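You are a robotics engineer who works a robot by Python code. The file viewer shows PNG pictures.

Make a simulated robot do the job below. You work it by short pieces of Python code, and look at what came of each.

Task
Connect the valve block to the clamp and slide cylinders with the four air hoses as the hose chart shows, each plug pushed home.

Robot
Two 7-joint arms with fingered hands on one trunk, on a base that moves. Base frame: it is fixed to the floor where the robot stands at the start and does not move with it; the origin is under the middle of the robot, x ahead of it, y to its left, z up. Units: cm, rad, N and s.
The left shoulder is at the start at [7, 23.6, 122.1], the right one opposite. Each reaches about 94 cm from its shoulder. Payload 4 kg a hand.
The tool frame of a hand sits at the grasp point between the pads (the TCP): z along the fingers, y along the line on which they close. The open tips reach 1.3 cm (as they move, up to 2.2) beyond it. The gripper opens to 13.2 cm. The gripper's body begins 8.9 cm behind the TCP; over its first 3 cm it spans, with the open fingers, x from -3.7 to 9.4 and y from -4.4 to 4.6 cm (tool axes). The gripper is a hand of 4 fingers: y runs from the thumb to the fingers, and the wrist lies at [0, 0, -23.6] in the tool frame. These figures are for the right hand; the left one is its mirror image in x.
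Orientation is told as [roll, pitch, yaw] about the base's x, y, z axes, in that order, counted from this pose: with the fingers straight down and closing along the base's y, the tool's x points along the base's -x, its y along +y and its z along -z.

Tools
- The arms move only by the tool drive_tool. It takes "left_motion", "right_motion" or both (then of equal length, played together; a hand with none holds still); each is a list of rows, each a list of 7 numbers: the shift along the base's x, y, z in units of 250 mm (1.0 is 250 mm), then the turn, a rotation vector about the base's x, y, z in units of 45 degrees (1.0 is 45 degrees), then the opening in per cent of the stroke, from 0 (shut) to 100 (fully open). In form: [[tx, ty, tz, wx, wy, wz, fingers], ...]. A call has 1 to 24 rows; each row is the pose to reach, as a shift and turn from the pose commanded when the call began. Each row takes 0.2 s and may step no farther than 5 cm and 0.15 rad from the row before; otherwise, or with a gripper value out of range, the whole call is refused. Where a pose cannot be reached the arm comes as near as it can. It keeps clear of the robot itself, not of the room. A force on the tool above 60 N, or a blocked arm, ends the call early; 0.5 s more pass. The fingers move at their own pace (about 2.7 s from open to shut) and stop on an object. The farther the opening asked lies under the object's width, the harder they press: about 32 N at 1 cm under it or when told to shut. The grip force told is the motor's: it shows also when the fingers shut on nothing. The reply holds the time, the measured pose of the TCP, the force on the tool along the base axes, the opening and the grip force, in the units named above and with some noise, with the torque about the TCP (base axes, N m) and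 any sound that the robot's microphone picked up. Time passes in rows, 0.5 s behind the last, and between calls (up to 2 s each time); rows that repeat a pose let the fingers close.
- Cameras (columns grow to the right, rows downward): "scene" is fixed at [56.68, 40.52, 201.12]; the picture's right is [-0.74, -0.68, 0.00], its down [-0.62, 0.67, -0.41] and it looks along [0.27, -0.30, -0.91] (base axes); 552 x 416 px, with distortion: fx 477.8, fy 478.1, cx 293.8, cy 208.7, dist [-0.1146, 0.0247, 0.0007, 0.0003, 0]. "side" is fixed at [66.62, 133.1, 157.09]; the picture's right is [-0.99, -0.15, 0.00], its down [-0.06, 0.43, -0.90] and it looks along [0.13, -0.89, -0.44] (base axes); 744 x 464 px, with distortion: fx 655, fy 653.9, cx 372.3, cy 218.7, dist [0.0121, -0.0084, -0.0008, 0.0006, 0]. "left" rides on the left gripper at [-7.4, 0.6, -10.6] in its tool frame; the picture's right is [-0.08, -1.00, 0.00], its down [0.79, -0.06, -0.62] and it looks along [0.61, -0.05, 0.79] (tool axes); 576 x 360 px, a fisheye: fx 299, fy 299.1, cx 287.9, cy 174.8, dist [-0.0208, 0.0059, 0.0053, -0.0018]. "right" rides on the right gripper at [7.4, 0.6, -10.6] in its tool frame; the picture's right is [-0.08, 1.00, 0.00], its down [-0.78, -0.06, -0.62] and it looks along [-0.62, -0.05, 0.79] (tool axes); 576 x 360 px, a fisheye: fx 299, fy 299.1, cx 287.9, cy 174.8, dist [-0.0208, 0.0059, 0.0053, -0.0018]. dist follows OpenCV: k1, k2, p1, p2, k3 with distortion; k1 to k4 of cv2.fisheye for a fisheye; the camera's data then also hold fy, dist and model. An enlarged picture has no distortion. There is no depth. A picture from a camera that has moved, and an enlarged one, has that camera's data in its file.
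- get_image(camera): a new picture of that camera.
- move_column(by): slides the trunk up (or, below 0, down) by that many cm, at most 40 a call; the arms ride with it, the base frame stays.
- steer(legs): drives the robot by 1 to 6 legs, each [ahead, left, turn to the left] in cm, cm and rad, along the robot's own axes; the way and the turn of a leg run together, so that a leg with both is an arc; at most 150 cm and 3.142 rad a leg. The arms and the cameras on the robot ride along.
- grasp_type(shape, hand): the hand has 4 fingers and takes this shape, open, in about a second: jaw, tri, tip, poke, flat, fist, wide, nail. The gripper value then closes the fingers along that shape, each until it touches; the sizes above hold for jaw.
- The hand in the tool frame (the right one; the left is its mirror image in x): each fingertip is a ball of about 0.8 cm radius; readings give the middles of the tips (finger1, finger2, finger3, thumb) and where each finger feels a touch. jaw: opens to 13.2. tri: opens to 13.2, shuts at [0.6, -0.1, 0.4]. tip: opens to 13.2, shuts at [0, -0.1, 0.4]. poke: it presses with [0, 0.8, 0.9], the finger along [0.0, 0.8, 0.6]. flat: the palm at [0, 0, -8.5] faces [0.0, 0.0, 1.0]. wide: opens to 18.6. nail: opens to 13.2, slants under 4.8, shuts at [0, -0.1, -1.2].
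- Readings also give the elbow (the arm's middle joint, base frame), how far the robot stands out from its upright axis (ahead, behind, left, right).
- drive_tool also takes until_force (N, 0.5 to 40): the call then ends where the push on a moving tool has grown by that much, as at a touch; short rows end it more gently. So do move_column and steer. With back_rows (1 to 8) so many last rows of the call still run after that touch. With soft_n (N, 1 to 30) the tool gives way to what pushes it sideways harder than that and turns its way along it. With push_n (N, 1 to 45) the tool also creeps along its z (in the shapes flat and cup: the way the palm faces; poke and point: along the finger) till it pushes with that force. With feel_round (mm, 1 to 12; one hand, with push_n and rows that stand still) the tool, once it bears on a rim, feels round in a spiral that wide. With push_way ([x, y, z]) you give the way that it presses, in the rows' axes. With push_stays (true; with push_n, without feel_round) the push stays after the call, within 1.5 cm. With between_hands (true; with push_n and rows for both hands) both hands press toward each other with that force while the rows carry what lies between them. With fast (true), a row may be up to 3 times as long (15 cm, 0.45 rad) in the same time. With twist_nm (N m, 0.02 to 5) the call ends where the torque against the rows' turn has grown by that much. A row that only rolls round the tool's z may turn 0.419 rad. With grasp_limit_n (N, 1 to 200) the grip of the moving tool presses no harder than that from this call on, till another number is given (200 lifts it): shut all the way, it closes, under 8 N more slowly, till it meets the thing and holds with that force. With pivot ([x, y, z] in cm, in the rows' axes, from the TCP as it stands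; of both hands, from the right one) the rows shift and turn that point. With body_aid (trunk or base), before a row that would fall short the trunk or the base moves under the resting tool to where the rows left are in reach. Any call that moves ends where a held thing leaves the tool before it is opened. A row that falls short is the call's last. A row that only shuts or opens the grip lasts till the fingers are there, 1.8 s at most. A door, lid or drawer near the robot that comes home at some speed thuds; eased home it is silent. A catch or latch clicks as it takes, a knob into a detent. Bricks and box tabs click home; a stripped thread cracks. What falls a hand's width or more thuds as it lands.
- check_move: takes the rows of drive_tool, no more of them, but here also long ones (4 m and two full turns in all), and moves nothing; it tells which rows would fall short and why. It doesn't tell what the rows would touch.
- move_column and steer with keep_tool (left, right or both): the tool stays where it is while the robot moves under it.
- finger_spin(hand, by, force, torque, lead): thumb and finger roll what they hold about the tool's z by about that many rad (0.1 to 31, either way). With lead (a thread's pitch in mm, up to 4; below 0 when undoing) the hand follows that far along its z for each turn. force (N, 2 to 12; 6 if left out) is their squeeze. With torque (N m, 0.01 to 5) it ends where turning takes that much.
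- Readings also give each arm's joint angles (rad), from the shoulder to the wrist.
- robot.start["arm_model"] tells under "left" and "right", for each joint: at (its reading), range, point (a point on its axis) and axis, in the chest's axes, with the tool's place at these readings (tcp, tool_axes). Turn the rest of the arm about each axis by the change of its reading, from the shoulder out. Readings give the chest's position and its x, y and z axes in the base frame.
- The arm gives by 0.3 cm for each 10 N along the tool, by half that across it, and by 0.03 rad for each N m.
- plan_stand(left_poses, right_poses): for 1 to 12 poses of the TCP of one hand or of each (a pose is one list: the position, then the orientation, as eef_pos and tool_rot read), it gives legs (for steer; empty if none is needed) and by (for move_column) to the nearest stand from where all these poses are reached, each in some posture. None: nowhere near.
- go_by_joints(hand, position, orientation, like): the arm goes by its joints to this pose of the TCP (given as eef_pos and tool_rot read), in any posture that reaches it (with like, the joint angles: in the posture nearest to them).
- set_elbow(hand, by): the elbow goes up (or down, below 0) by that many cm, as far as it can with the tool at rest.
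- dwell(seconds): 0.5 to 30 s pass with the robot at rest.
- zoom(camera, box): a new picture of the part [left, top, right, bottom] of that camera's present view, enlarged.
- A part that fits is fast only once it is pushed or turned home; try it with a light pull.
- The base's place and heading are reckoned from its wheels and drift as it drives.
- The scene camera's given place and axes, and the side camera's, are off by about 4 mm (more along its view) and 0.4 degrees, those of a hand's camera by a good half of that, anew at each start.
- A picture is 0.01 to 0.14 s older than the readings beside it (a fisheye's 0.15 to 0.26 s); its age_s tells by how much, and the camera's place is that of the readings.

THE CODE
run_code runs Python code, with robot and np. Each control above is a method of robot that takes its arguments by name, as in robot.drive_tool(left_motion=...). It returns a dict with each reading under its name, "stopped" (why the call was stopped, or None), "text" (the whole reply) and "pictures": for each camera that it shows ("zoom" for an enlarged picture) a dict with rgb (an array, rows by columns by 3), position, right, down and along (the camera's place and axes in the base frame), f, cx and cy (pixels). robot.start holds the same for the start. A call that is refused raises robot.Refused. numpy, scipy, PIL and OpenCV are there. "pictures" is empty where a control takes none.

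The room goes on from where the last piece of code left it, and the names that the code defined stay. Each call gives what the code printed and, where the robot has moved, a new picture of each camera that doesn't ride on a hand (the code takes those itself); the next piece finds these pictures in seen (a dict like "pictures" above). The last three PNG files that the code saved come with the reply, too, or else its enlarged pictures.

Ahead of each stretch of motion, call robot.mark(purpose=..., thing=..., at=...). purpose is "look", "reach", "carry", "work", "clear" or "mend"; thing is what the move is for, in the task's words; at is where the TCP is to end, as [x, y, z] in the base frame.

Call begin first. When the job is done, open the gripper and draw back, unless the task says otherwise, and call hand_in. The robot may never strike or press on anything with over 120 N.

Request:
begin()

```text
The code runs in /workdir/runs/start0.
time_s: 0.0
left_eef_pos: [38.96, 13.29, 119.67]
left_tool_rot: [0.001, 0.002, -0.001]
left_ft_force: [-0.4, 0.7, -0.1]
left_wrist_torque: [0.02, 0.01, 0.02]
left_finger_gap: 13.21
left_gripper_force: 0.0
left_shape: jaw
left_fingertips: [[-2.29, 7.34, 0.59], [0.07, 7.35, 0.54], [2.3, 7.36, 0.46], [0.04, -7.61, 0.43]]
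left_joint angles: [2.583, 0.557, -1.833, 2.051, -1.461, 0.885, -1.714]
left_elbow: [24.5, 39.27, 147.93]
right_eef_pos: [43.97, -20.41, 116.32]
right_tool_rot: [-0.001, 0.002, 0.0]
right_ft_force: [-0.3, 0.2, 0.3]
right_wrist_torque: [0.01, 0.01, 0.01]
right_finger_gap: 13.19
right_gripper_force: 0.2
right_shape: jaw
right_fingertips: [[2.24, 7.38, 0.55], [0.02, 7.39, 0.55], [-2.27, 7.37, 0.42], [0.04, -7.47, 0.4]]
right_joint angles: [2.567, 0.658, -2.042, 1.991, -1.461, 0.763, 1.187]
right_elbow: [24.16, -42.69, 145.68]
trunk travel left (down, up): [-70.0, 24.0]
robot x, y, heading: [-0.22, 0.33, 0.004]
stands out: [49.3, 28.8, 46.5, 50.4]
chest position: [0.41, 0.01, 122.14]
chest axes: [[1.0, 0.0, -0.0028], [0.0, 1.0, 0.0002], [0.0028, -0.0002, 1.0]]
at 0 s; pictures: scene, side
```

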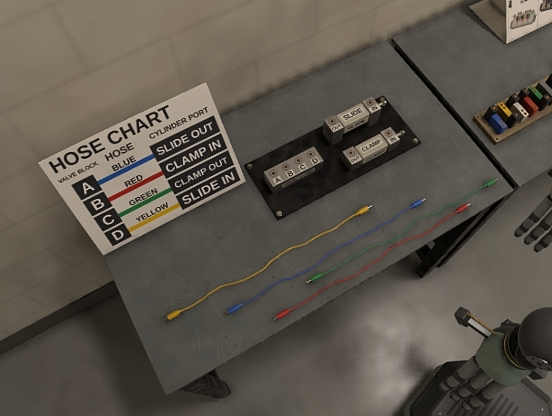

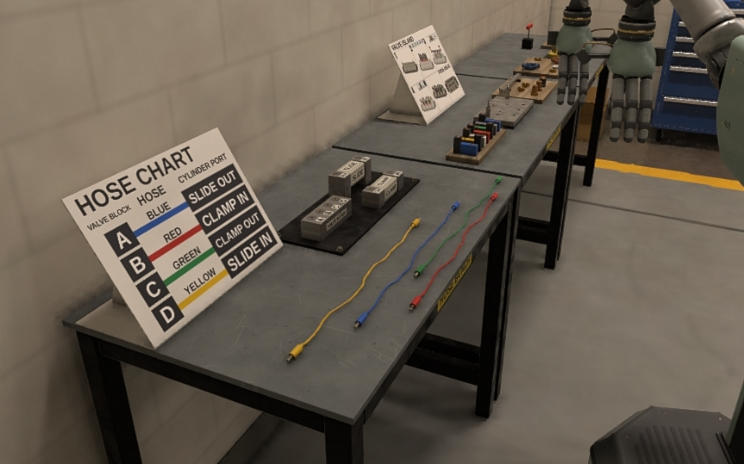

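```python
print(robot.start.keys())
for k,v in robot.start['pictures'].items(): print(k,{a:(b if a!='rgb' else b.shape) for a,b in v.items()})
print(robot.start['arm_model'])
z1=robot.zoom(camera='scene',box=[240,85,430,228])
z2=robot.zoom(camera='side',box=[270,140,430,260])
z3=robot.zoom(camera='scene',box=[30,70,260,260])
print(z1['text'])
print({a:(b if a!='rgb' else b.shape) for a,b in z1['pictures']['zoom'].items()})
```

```text
dict_keys(['stopped', 'text', 'time_s', 'left_eef_pos', 'left_tool_rot', 'left_ft_force', 'left_wrist_torque', 'left_finger_gap', 'left_gripper_force', 'left_shape', 'left_fingertips', 'left_joint angles', 'left_elbow', 'right_eef_pos', 'right_tool_rot', 'right_ft_force', 'right_wrist_torque', 'right_finger_gap', 'right_gripper_force', 'right_shape', 'right_fingertips', 'right_joint angles', 'right_elbow', 'trunk travel left (down, up)', 'robot x, y, heading', 'stands out', 'chest position', 'chest axes', 'pictures', 'arm_model'])
scene {'position': array([ 56.68,  40.52, 201.12]), 'right': array([-0.7351, -0.678 ,  0.    ]), 'down': array([-0.6198,  0.6721, -0.4051]), 'along': array([ 0.2747, -0.2978, -0.9143]), 'f': 477.8, 'cx': 293.8, 'cy': 208.7, 'fy': 478.1, 'dist': array([-0.1146,  0.0247,  0.0007,  0.0003,  0.    ]), 'model': 'radial', 'age_s': 0.042, 'rgb': (416, 552, 3)}
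right {'position': array([ 36.61, -19.91, 127.03]), 'right': array([7.79e-02, 9.97e-01, 3.00e-04]), 'down': array([ 0.7856, -0.0615,  0.6158]), 'along': array([ 0.6139, -0.0477, -0.788 ]), 'f': 299.0, 'cx': 287.9, 'cy': 174.8, 'fy': 299.1, 'dist': array([-0.0208,  0.0059,  0.0053, -0.0018]), 'model': 'fisheye', 'age_s': 0.183, 'rgb': (360, 576, 3)}
left {'position': array([ 46.37,  13.83, 130.35]), 'right': array([ 7.75e-02, -9.97e-01, -4.00e-04]), 'down': array([-0.7835, -0.0611,  0.6183]), 'along': array([-0.6165, -0.0477, -0.7859]), 'f': 299.0, 'cx': 287.9, 'cy': 174.8, 'fy': 299.1, 'dist': array([-0.0208,  0.0059,  0.0053, -0.0018]), 'model': 'fisheye', 'age_s': 0.223, 'rgb': (360, 576, 3)}
side {'position': array([ 66.62, 133.1 , 157.09]), 'right': array([-0.9891, -0.1473,  0.    ]), 'down': array([-0.0647,  0.4342, -0.8985]), 'along': array([ 0.1324, -0.8887, -0.439 ]), 'f': 655.0, 'cx': 372.3, 'cy': 218.7, 'fy': 653.9, 'dist': array([ 0.0121, -0.0084, -0.0008,  0.0006,  0.    ]), 'model': 'radial', 'age_s': 0.05, 'rgb': (464, 744, 3)}
{'left': {'at': [2.58326, 0.55711, -1.83277, 2.05006, -1.45997, 0.88541, -1.71409], 'range': [[-1.15192, 2.96706], [-0.40143, 2.56563], [-2.56563, 2.56563], [0.03491, 2.51327], [-1.46608, 1.46608], [-2.00713, 2.00713], [-3.00197, 3.00197]], 'point': [[6.66, 16.25, 0.04], [6.66, 23.58, 0.04], [11.32, 29.09, 7.56], [23.74, 39.38, 26.02], [32.08, 12.45, 26.54], [38.12, 13.32, 21.6], [38.14, 13.32, 16.1]], 'axis': [[0.0, -1.0, 0.0002], [-0.8496, 0.0001, 0.5274], [-0.4476, -0.5289, -0.721], [0.7484, 0.2197, -0.6258], [-0.6229, -0.0913, -0.777], [-0.1437, 0.9896, -0.0011], [-0.0046, 0.0004, 1.0]], 'slides': [False, False, False, False, False, False, False], 'tcp': [38.23, 13.31, -2.04], 'tool_axes': [[-1.0, -0.0009, -0.0046], [-0.0009, 1.0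, -0.0004], [0.0046, -0.0004, -1.0]]}, 'right': {'at': [2.56686, 0.65834, -2.04169, 1.99142, -1.46084, 0.76288, 1.18735], 'range': [[-1.15192, 2.96706], [-0.40143, 2.56563], [-2.56563, 2.56563], [0.03491, 2.51327], [-1.46608, 1.46608], [-2.00713, 2.00713], [-3.00197, 3.00197]], 'point': [[6.66, -16.2, 0.05], [6.66, -23.52, 0.05], [11.12, -29.9, 6.98], [23.65, -42.56, 23.83], [38.15, -18.38, 23.84], [43.21, -20.41, 18.19], [43.23, -20.41, 12.69]], 'axis': [[0.0, -1.0, 0.0002], [0.8409, -0.0001, -0.5412], [0.4281, -0.6117, 0.6652], [-0.5991, 0.359, 0.7157], [0.6671, -0.2706, 0.6941], [0.3744, 0.9273, 0.0017], [0.0046, -0.0001, -1.0]], 'slides': [False, False, False, False, False, False, False], 'tcp': [43.32, -20.42, -5.45], 'tool_axes': [[-1.0, 0.0003, -0.0046], [0.0003, 1.0, -0.0001], [0.0046, -0.0001, -1.0]]}}
2.86 times; it has an f, cx and cy of its own
{'position': array([ 56.68,  40.52, 201.12]), 'right': array([-0.7351, -0.678 ,  0.    ]), 'down': array([-0.6198,  0.6721, -0.4051]), 'along': array([ 0.2747, -0.2978, -0.9143]), 'f': 1367.6, 'cx': 155.4, 'cy': 360.7, 'age_s': 0.042, 'rgb': (417, 552, 3)}
at 0 s; pictures: 002_zoom.png, 003_zoom.png, 004_zoom.png
```

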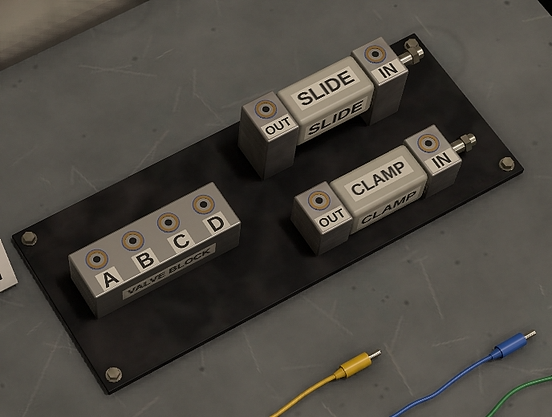

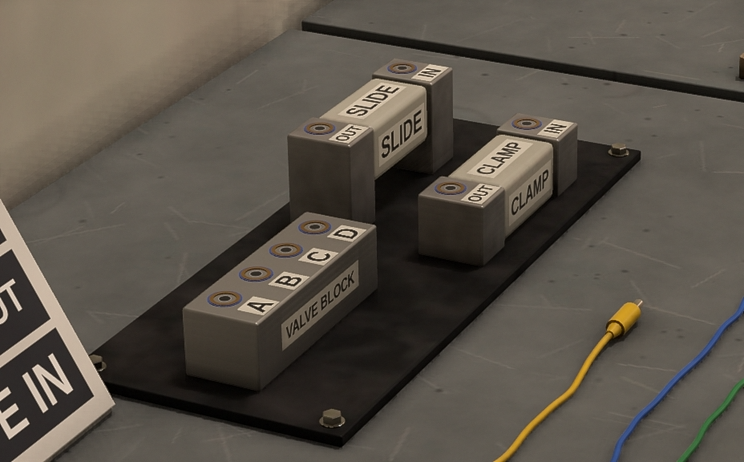

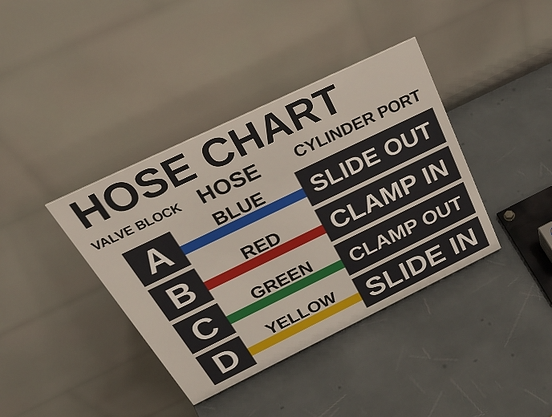

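```python
import numpy as np, cv2
from PIL import Image, ImageDraw
from scipy.spatial.transform import Rotation as Rot
np.set_printoptions(precision=2,suppress=True,linewidth=160)
def ray(P,u,v):
    f=P['f']; fy=P.get('fy',f)
    if 'dist' in P:
        K=np.array([[f,0,P['cx']],[0,fy,P['cy']],[0,0,1.]])
        pt=np.array([[[u,v]]],float)
        if P['model']=='fisheye': x,y=cv2.fisheye.undistortPoints(pt,K,np.array(P['dist'],float))[0,0]
        else: x,y=cv2.undistortPoints(pt,K,np.array(P['dist'],float))[0,0]
    else: x=(u-P['cx'])/f; y=(v-P['cy'])/fy
    d=np.array(P['along'])+x*np.array(P['right'])+y*np.array(P['down'])
    return np.array(P['position'],float), d/np.linalg.norm(d)
def proj(P,X):
    X=np.atleast_2d(np.array(X,float))-P['position']
    c=np.stack([X@P['right'],X@P['down'],X@P['along']],1)
    f=P['f']; fy=P.get('fy',f)
    K=np.array([[f,0,P['cx']],[0,fy,P['cy']],[0,0,1.]])
    if 'dist' in P:
        if P['model']=='fisheye': o=cv2.fisheye.projectPoints(c[None],np.zeros(3),np.zeros(3),K,np.array(P['dist'],float))[0][0]
        else: o=cv2.projectPoints(c,np.zeros(3),np.zeros(3),K,np.array(P['dist'],float))[0][:,0]
    else: o=np.stack([f*c[:,0]/c[:,2]+P['cx'],fy*c[:,1]/c[:,2]+P['cy']],1)
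    return o if len(o)>1 else o[0]
def tri(*rays):
    A=np.zeros((3,3));b=np.zeros(3)
    for o,d in rays:
        M=np.eye(3)-np.outer(d,d);A+=M;b+=M@o
    X=np.linalg.solve(A,b)
    return X,[round(float(np.linalg.norm(np.cross(X-o,d))),2) for o,d in rays]
def onz(P,u,v,z):
    o,d=ray(P,u,v); return o+d*(z-o[2])/d[2]
def zoom(cam,box): return robot.zoom(camera=cam,box=[float(x) for x in box])['pictures']['zoom']
Z1=z1['pictures']['zoom'];Z2=z2['pictures']['zoom']
a={'A':(97,259),'B':(132,241),'C':(168,222),'D':(203,204),'SO':(266,109),'SI':(375,54),'CO':(319,200),'CI':(428,143),'n1':(113,374),'n2':(506,163)}
b={'A':(225,299),'B':(256,274),'C':(286,250),'D':(314,227),'SO':(319,128),'SI':(403,67),'CO':(450,188),'CI':(527,123),'n1':(331,415),'n2':(619,149)}
for k in a: print(k,*tri(ray(Z1,*a[k]),ray(Z2,*b[k])))
s1=zoom('scene',[150,260,330,340]);s2=zoom('scene',[340,160,520,240])
s3=zoom('side',[270,250,450,375]);s4=zoom('side',[390,165,520,245])
def save(name,*ims,scale=1):
    ims=[i['rgb'] if isinstance(i,dict) else i for i in ims]
    W=max(i.shape[1] for i in ims)
    o=np.vstack([np.pad(i,((0,0),(0,W-i.shape[1]),(0,0))) for i in ims])
    im=Image.fromarray(o.astype(np.uint8))
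    if scale!=1: im=im.resize((int(im.width*scale),int(im.height*scale)),Image.BICUBIC)
    im.save(name)
save('a.png',s1,s2);save('b.png',s3);save('c.png',s4)
print(s1['rgb'].shape,s2['rgb'].shape)
```

```text
A [100.49   0.81  90.98] [0.05, 0.05]
B [99.37 -2.67 91.09] [0.06, 0.06]
C [98.29 -6.38 91.09] [0.07, 0.07]
D [97.21 -9.97 91.12] [0.04, 0.04]
SO [ 98.88 -20.49  93.56] [0.02, 0.02]
SI [ 95.18 -32.13  93.79] [0.03, 0.03]
CO [ 89.62 -17.65  91.01] [0.04, 0.04]
CI [ 85.97 -29.32  91.19] [0.05, 0.05]
n1 [92.89  6.92 86.96] [0.03, 0.03]
n2 [ 79.99 -35.19  87.19] [0.1, 0.1]
(417, 552, 3) (417, 552, 3)
at 0 s; pictures: a.png, b.png, c.png
```

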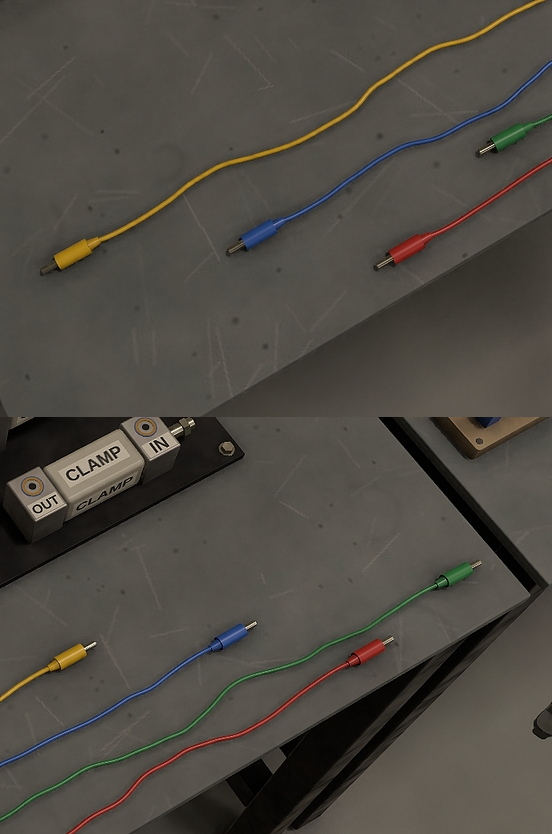

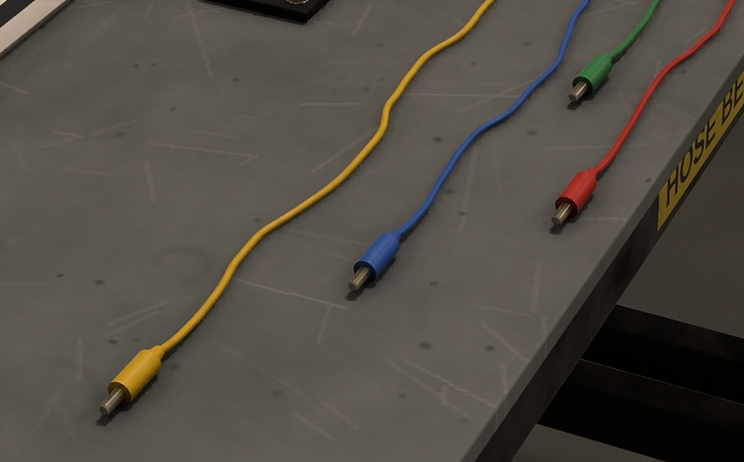

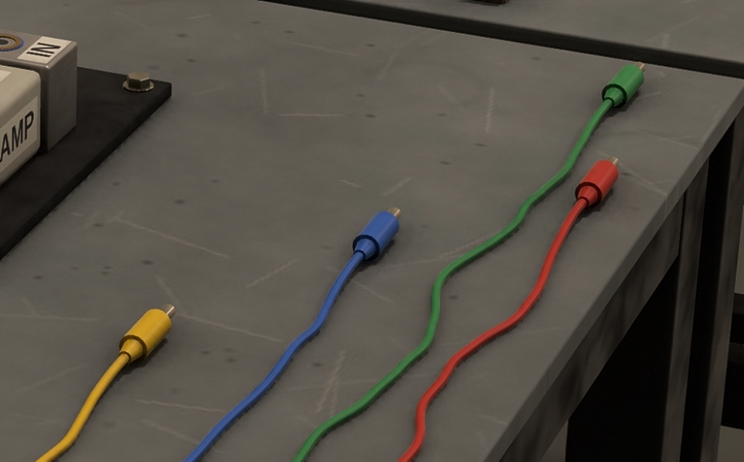

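```python
ports={k:tri(ray(Z1,*a[k]),ray(Z2,*b[k]))[0] for k in a}
pl={'Y1':((s1,71,255),(s3,135,374)),'B1':((s1,258,235),(s3,378,255)),'R1':((s1,407,249),(s3,577,191)),'G1':((s1,511,137),(s3,593,73)),
'Y2':((s2,70,656-417),(s4,147,333)),'B2':((s2,231,636-417),(s4,377,234)),'R2':((s2,368,652-417),(s4,598,180)),'G2':((s2,457,574-417),(s4,624,85))}
plug0={}
for k,(p,q) in pl.items():
    plug0[k],e=tri(ray(*p),ray(*q));print(k,plug0[k],e)
SC=robot.start['pictures']['scene'];SD=robot.start['pictures']['side']
def zat(cam,X,hw=None):
    P=SC if cam=='scene' else SD
    u,v=proj(P,X);H,W=P['rgb'].shape[:2]
    hw=hw or W/12; hh=hw*H/W
    u=np.clip(u,hw,W-hw);v=np.clip(v,hh,H-hh)
    return zoom(cam,[u-hw,v-hh,u+hw,v+hh])
def crop(P,X,r=60,s=3):
    u,v=proj(P,X);u0=int(round(u))-r;v0=int(round(v))-r
    im=Image.fromarray(P['rgb']).crop((u0,v0,u0+2*r,v0+2*r)).resize((2*r*s,2*r*s),Image.BICUBIC)
    Q={k:P[k] for k in P if k!='rgb'};Q['rgb']=np.array(im)
    Q['f']=P['f']*s;Q['fy']=P.get('fy',P['f'])*s;Q['cx']=(P['cx']-u0+.5)*s-.5;Q['cy']=(P['cy']-v0+.5)*s-.5
    return Q
C={}
for k in plug0:
    C[k]=(crop(zat('scene',plug0[k]),plug0[k],75,2),crop(zat('side',plug0[k]),plug0[k],75,2))
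ks=list(plug0)
for n,kk in (('a.png',ks[:4]),('b.png',ks[4:])):
    save(n,np.hstack([C[k][0]['rgb'] for k in kk]),np.hstack([C[k][1]['rgb'] for k in kk]))
pz=[crop(zat('scene',ports[k]),ports[k],75,3) for k in ('B','CO')]+[crop(zat('side',ports[k]),ports[k],75,3) for k in ('B','CO')]
save('c.png',np.hstack([p['rgb'] for p in pz[:2]]),np.hstack([p['rgb'] for p in pz[2:]]))
print(pz[0]['f'],pz[2]['f'],C['Y1'][0]['f'],C['Y1'][1]['f'])
```

```text
Y1 [93.52 43.78 86.32] [0.13, 0.13]
B1 [83.73 32.64 86.43] [0.13, 0.13]
R1 [74.25 25.42 86.5 ] [0.12, 0.12]
G1 [74.35 12.99 86.44] [0.04, 0.04]
Y2 [77.27 -8.92 86.62] [0.12, 0.12]
B2 [ 67.99 -20.05  86.75] [0.11, 0.11]
R2 [ 58.17 -26.83  87.02] [0.1, 0.1]
G2 [ 56.69 -38.79  86.88] [0.09, 0.09]
8567.400000000001 11724.599999999999 5505.2 7816.4
at 0 s; pictures: a.png, b.png, c.png
```

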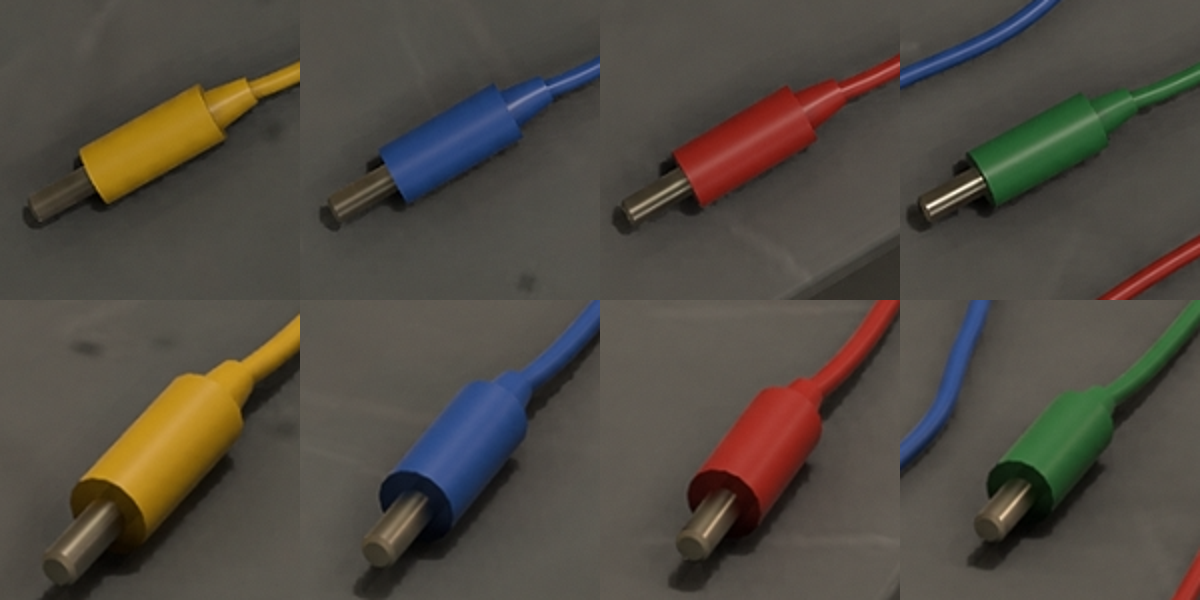

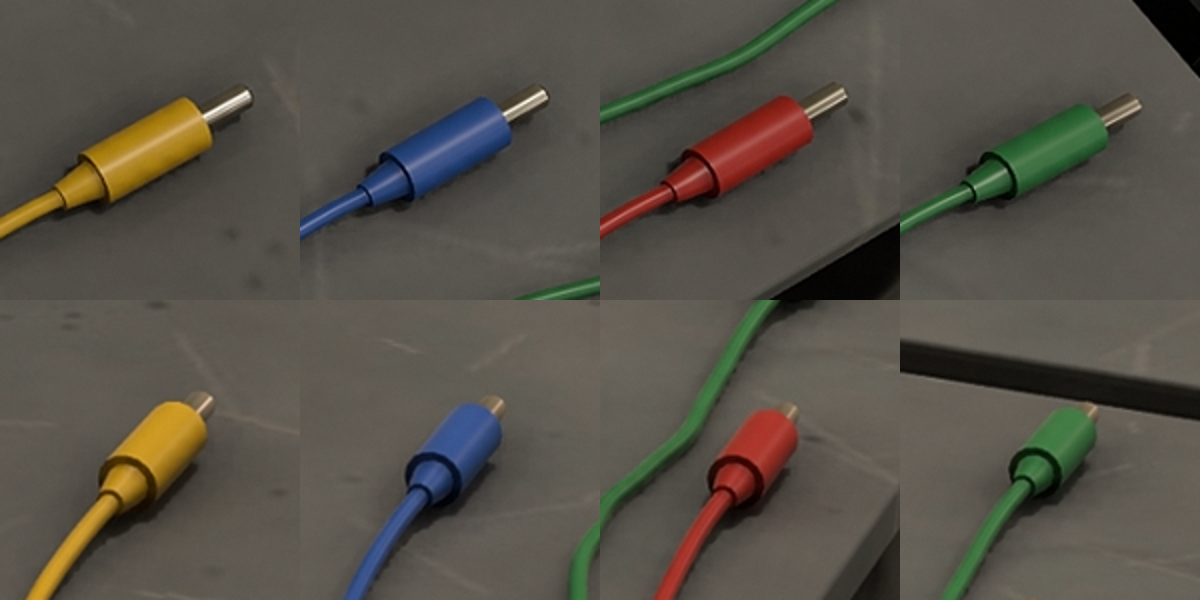

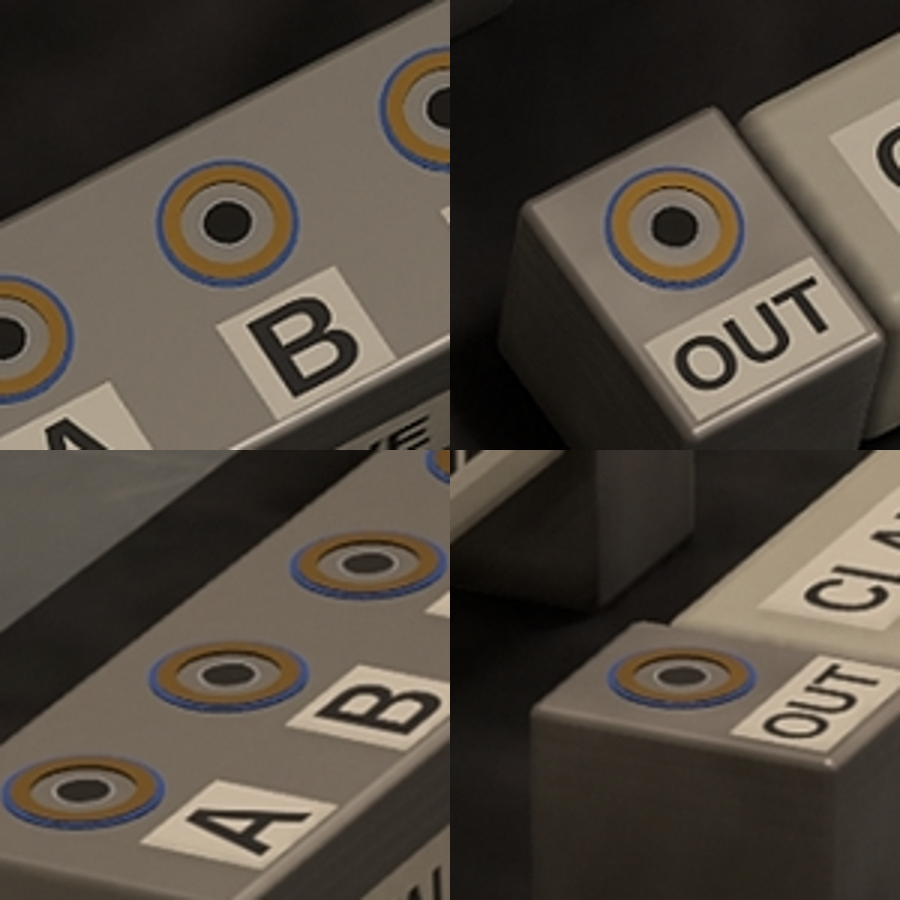

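```python
L=robot.get_image(camera='left')['pictures']['left'];R=robot.get_image(camera='right')['pictures']['right']
save('a.png',L,R,scale=1.5)
h=zoom('side',[540,40,690,150]);save('b.png',h)
save('c.png',np.hstack([np.pad(SC['rgb'],((0,48),(0,0),(0,0))),SD['rgb']]),scale=1.5)
```

```text
at 0 s; pictures: a.png, b.png, c.png
```

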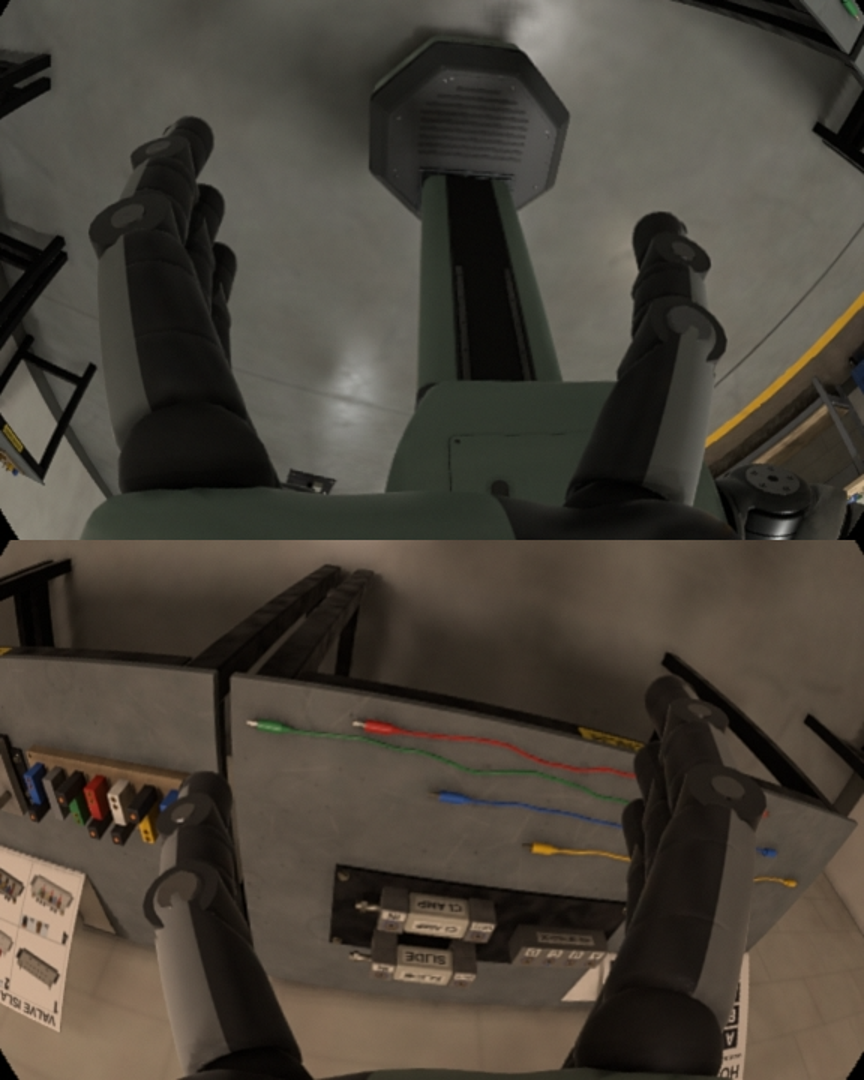

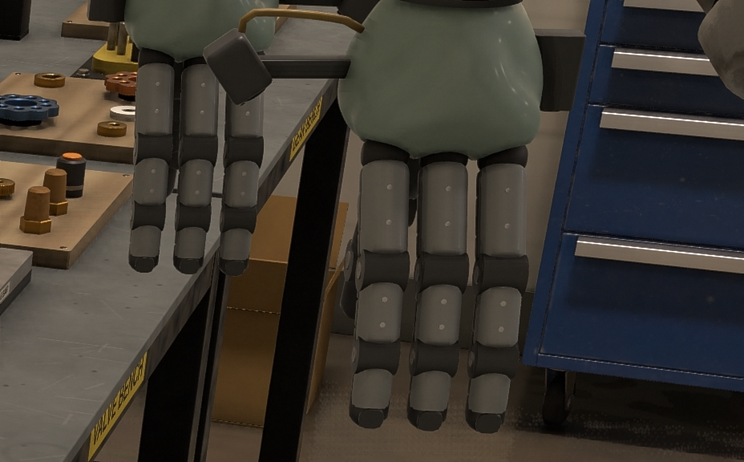

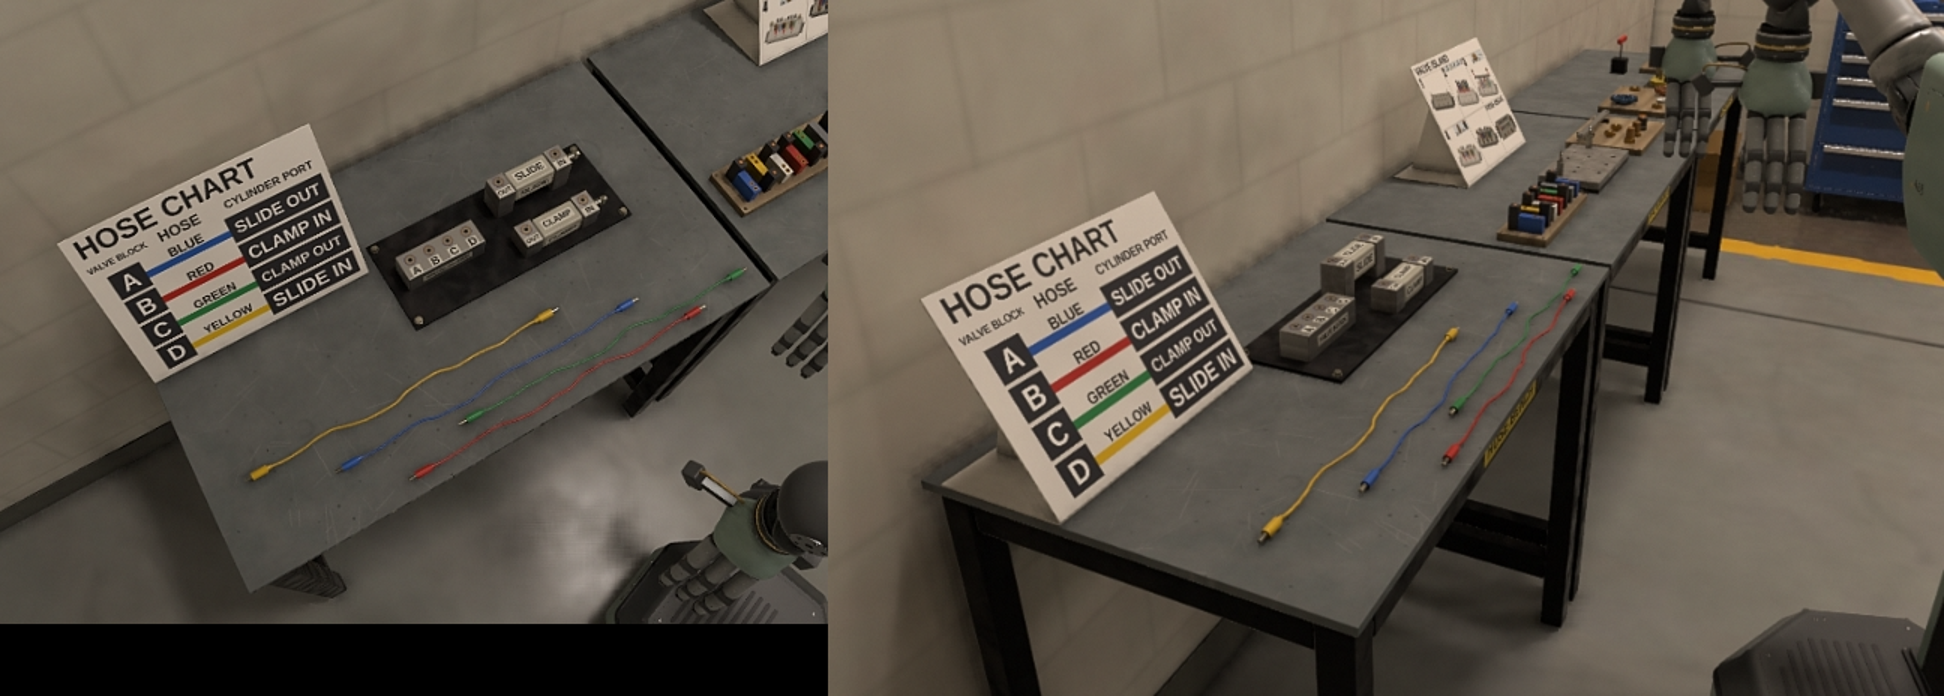

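```python
def T2(p,q): return tri(ray(SC,p[0]/1.5,p[1]/1.5),ray(SD,(q[0]-828)/1.5,q[1]/1.5))
pts={'FL':((250,592),(1358,637)),'FR':((775,282),(1610,266)),'BR':((585,60),(1326,221)),'cTL':((58,243),(921,298)),'cTR':((309,124),(1154,191)),'cBR':((369,272),(1253,372)),'cBL':((157,382),(1061,521))}
P3={k:T2(*v)[0] for k,v in pts.items()}
for k,v in pts.items(): print(k,*T2(*v))
d=P3['FL']-P3['FR'];print(np.degrees(np.arctan2(d[1],d[0]))-90)
d=ports['n1']-ports['n2'];print(np.degrees(np.arctan2(d[1],d[0]))-90)
TH=np.radians(-17.1)
U=np.array([np.cos(TH),np.sin(TH),0]);Wv=np.array([-np.sin(TH),np.cos(TH),0]);Zv=np.array([0,0,1.])
TB=np.stack([U,Wv,Zv],1)
for D in (P3,ports,plug0):
    for k,v in D.items(): print(k,TB.T@v)
# plug pin tips & cone ends from scene crops
tips={'Y1':((32,208),(252,90)),'B1':((333,211),(548,89)),'R1':((627,213),(841,91)),'G1':((924,209),(1134,100)),
'Y2':((248,95),(60,197)),'B2':((545,95),(364,195)),'R2':((843,92),(668,191)),'G2':((1137,103),(968,192))}
pdir={}
for i,k in enumerate(ks):
    off=(i%4)*300
    t,c=[onz(C[k][0],p[0]-off,p[1],plug0[k][2]) for p in tips[k]]
    pdir[k]=(t-c)/np.linalg.norm(t-c);print(k,t,c,np.linalg.norm(t-c),np.degrees(np.arctan2(pdir[k][1],pdir[k][0])))
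```

```text
FL [81.18 57.41 84.08] [0.32, 0.32]
FR [ 50.3  -43.11  86.16] [0.06, 0.06]
BR [108.77 -61.59  85.51] [0.09, 0.09]
cTL [132.9   41.45 111.73] [0.04, 0.04]
cTR [120.51   1.71 112.01] [0.04, 0.04]
cBR [106.41   5.61  85.2 ] [0.19, 0.19]
cBL [118.49  45.56  85.66] [0.0, 0.0]
-17.077217156948407
-17.03108277076703
FL [60.71 78.74 84.08]
FR [ 60.75 -26.41  86.16]
BR [122.07 -26.88  85.51]
cTL [114.84  78.7  111.73]
cTR [114.68  37.07 112.01]
cBR [100.06  36.65  85.2 ]
cBL [99.86 78.39 85.66]
A [95.81 30.32 90.98]
B [95.77 26.67 91.09]
C [95.82 22.81 91.09]
D [95.85 19.05 91.12]
SO [100.53   9.49  93.56]
SI [100.42  -2.72  93.79]
CO [90.85  9.49 91.01]
CI [90.79 -2.74 91.19]
n1 [86.75 33.93 86.96]
n2 [ 86.8  -10.11  87.19]
Y1 [76.51 69.34 86.32]
B1 [70.43 55.82 86.43]
R1 [63.5  46.13 86.5 ]
G1 [67.24 34.28 86.44]
Y2 [76.48 14.2  86.62]
B2 [70.88  0.83 86.75]
R2 [63.49 -8.54 87.02]
G2 [ 65.59 -20.41  86.88]
Y1 [94.43 46.19 86.32] [92.91 41.49 86.32] 4.945915200074838 72.13757689114036
B1 [84.63 35.13 86.43] [83.18 30.4  86.43] 4.950219715201222 72.99050180386119
R1 [75.22 28.02 86.5 ] [73.72 23.3  86.5 ] 4.948486328292201 72.40978907057911
G1 [75.45 15.67 86.44] [73.8  10.99 86.44] 4.965927829346461 70.5371501383729
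Y2 [ 76.54 -11.41  86.62] [78.03 -6.7  86.62] 4.937308182736901 -107.52427257065641
B2 [ 67.24 -22.61  86.75] [ 68.75 -17.85  86.75] 4.990568289142923 -107.59765163585296
R2 [ 57.46 -29.46  87.02] [ 58.98 -24.7   87.02] 4.9946339436512375 -107.7143006488136
G2 [ 55.89 -41.29  86.88] [ 57.54 -36.54  86.88] 5.024796794213439 -109.09637919511482
at 0 s; pictures: none, as the robot has not moved
```

```python
robot.mark(purpose='reach',thing='air hose plugs',at=[float(x) for x in plug0['Y2']])
r=robot.grasp_type(shape='tip',hand='left')
r=robot.grasp_type(shape='tip',hand='right');print(r['text'])
L=robot.get_image(camera='left')['pictures']['left'];R=robot.get_image(camera='right')['pictures']['right']
save('a.png',L,R,scale=1.5)
```

```text
time_s: 1.8
left_eef_pos: [38.95, 13.27, 119.71]
left_tool_rot: [0.001, 0.002, -0.001]
left_ft_force: [0.8, -0.1, -0.1]
left_wrist_torque: [-0.03, -0.03, 0.0]
left_finger_gap: 13.22
left_gripper_force: 0.0
left_shape: tip
left_fingertips: [[-2.34, 10.22, -1.21], [0.07, 7.35, 0.54], [2.25, 10.15, -1.13], [0.08, -7.6, 0.39]]
left_joint angles: [2.583, 0.555, -1.833, 2.049, -1.461, 0.887, -1.716]
left_elbow: [24.5, 39.27, 147.93]
right_eef_pos: [43.96, -20.43, 116.35]
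right_tool_rot: [-0.001, 0.002, 0.0]
right_ft_force: [0.2, 0.4, 1.0]
right_wrist_torque: [0.04, 0.01, -0.02]
right_finger_gap: 13.2
right_gripper_force: 0.0
right_shape: tip
right_fingertips: [[2.39, 9.91, -0.97], [0.02, 7.39, 0.55], [-2.28, 10.0, -1.08], [-0.01, -7.63, 0.37]]
right_joint angles: [2.567, 0.658, -2.042, 1.99, -1.463, 0.764, 1.185]
right_elbow: [24.2, -42.54, 145.85]
trunk travel left (down, up): [-70.0, 24.0]
robot x, y, heading: [-0.22, 0.33, 0.004]
stands out: [49.3, 28.8, 46.4, 50.4]
chest position: [0.41, 0.01, 122.14]
chest axes: [[1.0, 0.0, -0.0028], [0.0, 1.0, 0.0002], [0.0028, -0.0002, 1.0]]
at 2 s; pictures: scene, side, a.png
```

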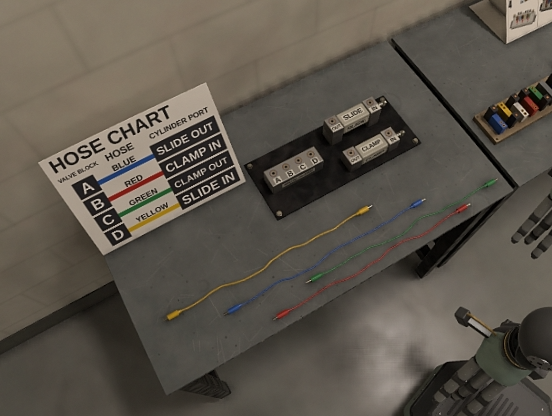

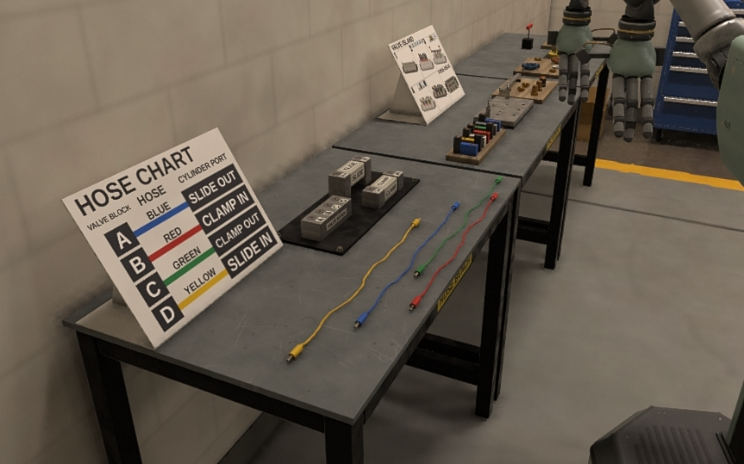

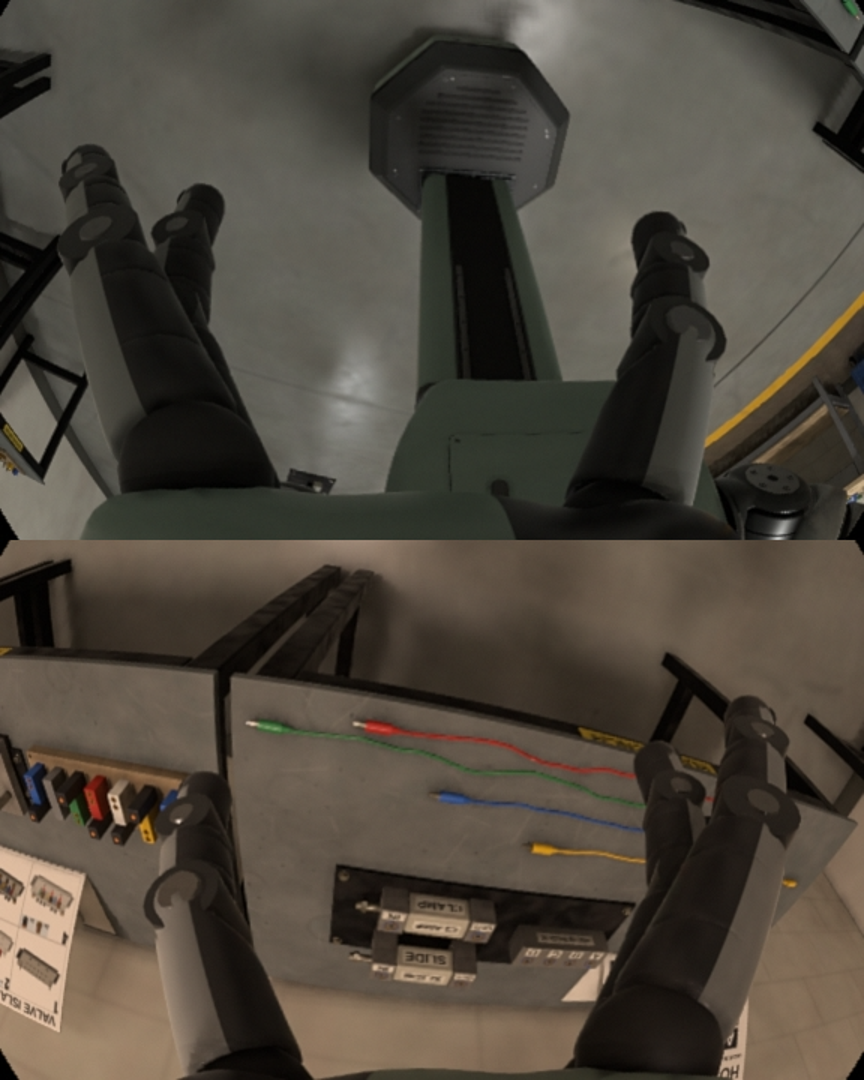

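```python
from scipy.optimize import least_squares
AM=robot.start['arm_model']
def fk(h,q,full=False):
    m=AM[h];Rm=np.eye(3);t=np.zeros(3);pts=[];axs=[]
    for i in range(7):
        p=np.array(m['point'][i]);ax=np.array(m['axis'][i]);ax=ax/np.linalg.norm(ax)
        pts.append(Rm@p+t);axs.append(Rm@ax)
        th=q[i]-m['at'][i];K=np.array([[0,-ax[2],ax[1]],[ax[2],0,-ax[0]],[-ax[1],ax[0],0]])
        Ri=np.eye(3)+np.sin(th)*K+(1-np.cos(th))*K@K
        t=t+Rm@(p-Ri@p);Rm=Rm@Ri
    P=Rm@np.array(m['tcp'])+t;Rt=Rm@np.array(m['tool_axes']).T
    return (P,Rt,np.array(pts),np.array(axs)) if full else (P,Rt)
R0=np.diag([-1.,1,-1])
def rpy2R(r): return Rot.from_euler('xyz',r).as_matrix()@R0
def R2rpy(Rm): return Rot.from_matrix(Rm@R0.T).as_euler('xyz')
def ik(h,P,Rt,q0,it=60,center=0.05):
    rg=np.array(AM[h]['range']);lo=rg[:,0]+.02;hi=rg[:,1]-.02;mid=rg.mean(1);half=(hi-lo)/2
    q=np.clip(np.array(q0,float),lo,hi)
    for k in range(it):
        p,Rm,pts,axs=fk(h,q,True)
        e=np.r_[(P-p)/30,Rot.from_matrix(Rt@Rm.T).as_rotvec()]
        J=np.vstack([np.cross(axs,p-pts).T/30,axs.T])
        free=np.ones(7,bool)
        for _ in range(3):
            Jf=J*free;Jp=Jf.T@np.linalg.inv(Jf@Jf.T+1e-3*np.eye(6))
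            dq=Jp@e
            if k<it-8: dq=dq+(np.eye(7)-Jp@Jf)@(-center*((q-mid)/half)**3*free)
            n=np.abs(dq).max()
            if n>.3:dq*=.3/n
            bad=((q+dq<lo)&(q<=lo+1e-9))|((q+dq>hi)&(q>=hi-1e-9))
            if not bad.any():break
            free&=~bad
        q=np.clip(q+dq,lo,hi)
    p,Rm=fk(h,q);err=np.linalg.norm(P-p)+30*np.linalg.norm(Rot.from_matrix(Rt@Rm.T).as_rotvec())
    return q,err,np.minimum(q-rg[:,0],rg[:,1]-q).min()
def Rz(a): return Rot.from_euler('z',a,degrees=True).as_matrix()
# tool orientation for a pick: pin direction p (horizontal), tilt phi, s=+1 if pin is on tool +x side
def Rpick(p,phi,s):
    ph=np.radians(phi);z=-Zv*np.cos(ph)+p*np.sin(ph);x=s*(p*np.cos(ph)+Zv*np.sin(ph))
    return np.stack([x,np.cross(z,x),z],1)
def Rins(hd,phi,s):  # hd horizontal direction of fingers
    ph=np.radians(phi);z=-Zv*np.sin(ph)+hd*np.cos(ph);x=s*(-Zv*np.cos(ph)-hd*np.sin(ph))
    return np.stack([x,np.cross(z,x),z],1)
pT={k:TB.T@v for k,v in {**ports,**plug0}.items()}
ex=np.array([1.,0,0]);ey=np.array([0,1.,0])
rng=np.random.default_rng(0)
def best(h,P,Rt,n=6):
    rg=np.array(AM[h]['range']);out=[]
    for i in range(n):
        q0=AM[h]['at'] if i==0 else rg[:,0]+(rg[:,1]-rg[:,0])*rng.uniform(.2,.8,7)
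        q,e,m=ik(h,P,Rt,q0,center=.3);out.append((e>0.3,-m,e,q))
    out.sort(key=lambda o:(o[0],o[1] if not o[0] else o[2]));return out[0]
chest=np.array([26,24,125.])
import time;t0=time.time()
for h,sg,kk,pp in (('left',1,['Y1','R1','G1'],['A','D']),('right',-1,['Y2','G2'],['SO','CI'])):
    for s in (1,-1):
        for k in kk:
            b=best(h,pT[k]-chest,Rpick(sg*ey,35,s));print(h,s,k,b[0],round(b[1],2),round(b[2],1),b[3])
        for k in pp:
            for yaw in (0,45,90):
                b=best(h,pT[k]+[0,0,2]-chest,Rins(Rz(sg*yaw)@(-sg*ey),35,s));print(h,s,k,yaw,b[0],round(b[1],2),round(b[2],1),b[3])
print(time.time()-t0)
```

```text
left 1 Y1 False -0.02 0.0 [ 1.76  0.69 -2.31  1.65 -1.45 -0.25  2.55]
left 1 R1 False -0.15 0.0 [ 1.89  0.02 -2.4   2.08 -1.29  0.13 -2.85]
left 1 G1 False -0.09 0.0 [ 1.9  -0.29 -2.37  1.73 -1.25  0.39 -2.92]
left 1 A 0 False -0.46 0.0 [ 1.39  0.34 -1.59  0.64 -1.01  0.86  2.04]
left 1 A 45 False -0.43 0.0 [ 0.57  0.31 -0.29  1.53 -1.04 -0.6   2.32]
left 1 A 90 False -0.66 0.0 [ 1.49  0.42 -1.83  1.68 -0.81 -0.99 -2.16]
left 1 D 0 False -0.49 0.0 [ 1.36  0.15 -1.49  0.58 -0.98  0.71  2.12]
left 1 D 45 False -0.11 0.0 [ 1.61  0.41 -2.1   1.55 -0.14 -0.26 -2.89]
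left 1 D 90 False -0.5 0.0 [ 1.42  0.11 -1.73  1.42 -0.97 -1.02 -2.08]
left -1 Y1 False -0.02 0.0 [ 1.76  0.69 -2.31  1.65 -1.45 -0.25 -0.59]
left -1 R1 False -0.1 0.0 [ 1.85  0.06 -2.35  2.07 -1.36  0.1   0.28]
left -1 G1 False -0.08 0.0 [ 1.82 -0.23 -2.28  1.7  -1.39  0.31  0.18]
left -1 A 0 False -0.69 0.0 [ 1.43  0.4  -1.74  0.78 -0.77  0.91 -0.88]
left -1 A 45 False -0.82 0.0 [ 0.93  0.68 -1.05  1.59 -0.65 -0.28 -0.39]
left -1 A 90 False -0.77 0.0 [ 0.83  0.46 -1.09  1.72 -0.27 -1.24 -0.17]
left -1 D 0 False -0.62 0.0 [ 1.4   0.21 -1.67  0.73 -0.74  0.78 -0.79]
left -1 D 45 False -0.85 0.0 [ 0.99  0.45 -1.14  1.51 -0.6  -0.44 -0.35]
left -1 D 90 False -0.6 0.0 [ 1.02  0.2  -1.29  1.5  -0.44 -1.3   0.15]
right 1 Y2 False -0.02 0.0 [ 1.76 -0.26 -2.35  1.31 -1.45  0.34 -0.16]
right 1 G2 False -0.02 0.0 [-1.12  2.55  0.42  2.11 -1.23 -0.23 -0.23]
right 1 SO 0 False -0.34 0.0 [ 1.46  0.3  -2.17  0.38 -0.11  1.37 -0.37]
right 1 SO 45 False -0.77 0.0 [ 1.06  0.76 -1.09  1.41 -0.69 -0.05 -0.42]
right 1 SO 90 False -0.86 0.0 [ 0.99  0.61 -1.1   1.65 -0.58 -1.03  0.11]
right 1 CI 0 False -0.58 0.0 [ 1.52  0.72 -1.98  0.85 -0.8   1.18 -1.08]
right 1 CI 45 False -0.83 0.0 [ 0.77  1.13 -0.93  1.68 -0.62  0.09 -0.46]
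right 1 CI 90 False -0.51 0.0 [ 0.23  0.68 -0.3   2.   -0.51 -1.02 -0.43]
right -1 Y2 False -0.02 0.1 [ 1.75 -0.26 -2.35  1.31 -1.45  0.35  2.98]
right -1 G2 False -0.02 0.0 [ 1.9   0.76 -2.49  2.09 -1.45 -0.31  2.87]
right -1 SO 0 False -0.27 0.0 [ 1.25 -0.01  0.95  0.35  0.21 -1.74 -0.45]
right -1 SO 45 False -0.39 0.0 [ 0.75  0.47 -0.36  1.33 -1.08 -0.37  2.34]
right -1 SO 90 False -0.61 0.0 [ 1.55  0.6  -1.85  1.64 -0.63 -0.82 -2.39]
right -1 CI 0 False -0.47 0.0 [ 1.49  0.68 -1.9   0.75 -1.    1.18  1.89]
right -1 CI 45 False -0.51 0.0 [ 0.47  0.91 -0.36  1.64 -0.95 -0.05  2.48]
right -1 CI 90 False -0.45 0.0 [ 0.1   0.05  0.12  2.01 -0.31 -1.15  1.81]
13.580634117126465
at 2 s; pictures: none, as the robot has not moved
```

```python
PHI=35
SG={'left':1,'right':-1};SS={'left':-1,'right':1}
seed={'pick':[1.85,0.06,-2.35,2.0,-1.3,0.1,0.],'ins':[1.0,0.6,-1.2,1.5,-.6,0,-.4]}
def tasks():
    for h,kk,pp in (('left',['Y1','B1','R1','G1'],['A','D']),('right',['Y2','B2','R2','G2'],['SO','SI','CO','CI'])):
        sg=SG[h]
        for k in kk: yield h,k,pT[k],Rpick(sg*ey,PHI,SS[h]),seed['pick']
        for k in pp: yield h,k,pT[k]+[0,0,2],Rins(Rz(sg*30)@(-sg*ey),PHI,SS[h]),seed['ins']
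t0=time.time()
for cu in (16,21,26):
  for cz in (110,118,126,134,142):
    ch=np.array([cu,24,cz]);o=[]
    for h,k,P,Rt,q0 in tasks():
        q,e,m=ik(h,P-ch,Rt,q0,it=40,center=.3);o.append(f"{k}:{m:.2f}" if e<.3 else f"{k}:X{e:.0f}")
    print(cu,cz,' '.join(o))
print(time.time()-t0)
```

```text
16 110 Y1:0.02 B1:0.02 R1:0.06 G1:0.02 A:0.60 D:0.64 Y2:X2 B2:0.02 R2:0.02 G2:X1 SO:0.49 SI:0.14 CO:0.59 CI:0.53
16 118 Y1:0.02 B1:0.02 R1:0.06 G1:0.02 A:0.66 D:0.63 Y2:X1 B2:0.02 R2:0.02 G2:0.02 SO:0.44 SI:X1 CO:0.65 CI:0.60
16 126 Y1:0.02 B1:0.02 R1:0.05 G1:0.02 A:0.71 D:0.56 Y2:X2 B2:0.02 R2:0.02 G2:0.02 SO:0.25 SI:X3 CO:0.70 CI:0.67
16 134 Y1:0.03 B1:0.02 R1:0.02 G1:0.02 A:0.46 D:0.34 Y2:X3 B2:0.02 R2:0.02 G2:0.02 SO:X3 SI:X5 CO:0.77 CI:0.62
16 142 Y1:0.31 B1:0.02 R1:0.02 G1:0.02 A:X2 D:X3 Y2:X6 B2:0.02 R2:0.02 G2:0.06 SO:X6 SI:X8 CO:0.51 CI:0.17
21 110 Y1:0.02 B1:0.02 R1:0.09 G1:0.08 A:0.61 D:0.63 Y2:0.02 B2:0.04 R2:0.02 G2:X3 SO:0.57 SI:0.62 CO:0.60 CI:0.54
21 118 Y1:0.02 B1:0.02 R1:0.09 G1:0.07 A:0.67 D:0.69 Y2:0.02 B2:0.05 R2:0.04 G2:0.02 SO:0.62 SI:0.64 CO:0.66 CI:0.62
21 126 Y1:0.02 B1:0.02 R1:0.08 G1:0.02 A:0.73 D:0.73 Y2:0.02 B2:0.03 R2:0.04 G2:0.02 SO:0.70 SI:0.54 CO:0.73 CI:0.68
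21 134 Y1:0.02 B1:0.02 R1:0.04 G1:0.02 A:0.80 D:0.64 Y2:0.02 B2:0.02 R2:0.03 G2:0.02 SO:0.53 SI:0.28 CO:0.79 CI:0.75
21 142 Y1:0.14 B1:0.02 R1:0.02 G1:0.02 A:0.56 D:0.46 Y2:X3 B2:0.02 R2:0.02 G2:0.04 SO:X1 SI:X4 CO:0.85 CI:0.69
26 110 Y1:X0 B1:0.02 R1:0.12 G1:0.12 A:0.62 D:0.63 Y2:0.03 B2:0.07 R2:0.03 G2:X5 SO:0.57 SI:0.51 CO:0.61 CI:0.55
26 118 Y1:0.02 B1:0.04 R1:0.12 G1:0.11 A:0.68 D:0.69 Y2:0.02 B2:0.08 R2:0.06 G2:X2 SO:0.63 SI:0.58 CO:0.68 CI:0.64
26 126 Y1:0.02 B1:0.04 R1:0.10 G1:0.07 A:0.74 D:0.77 Y2:0.02 B2:0.06 R2:0.06 G2:0.02 SO:0.69 SI:0.65 CO:0.75 CI:0.72
26 134 Y1:0.02 B1:0.02 R1:0.06 G1:0.02 A:0.81 D:0.77 Y2:0.02 B2:0.03 R2:0.04 G2:0.02 SO:0.75 SI:0.73 CO:0.82 CI:0.78
26 142 Y1:0.08 B1:0.02 R1:0.02 G1:0.02 A:0.87 D:0.67 Y2:0.02 B2:0.02 R2:0.02 G2:0.02 SO:0.66 SI:0.44 CO:0.88 CI:0.84
9.323004245758057
at 2 s; pictures: none, as the robot has not moved
```

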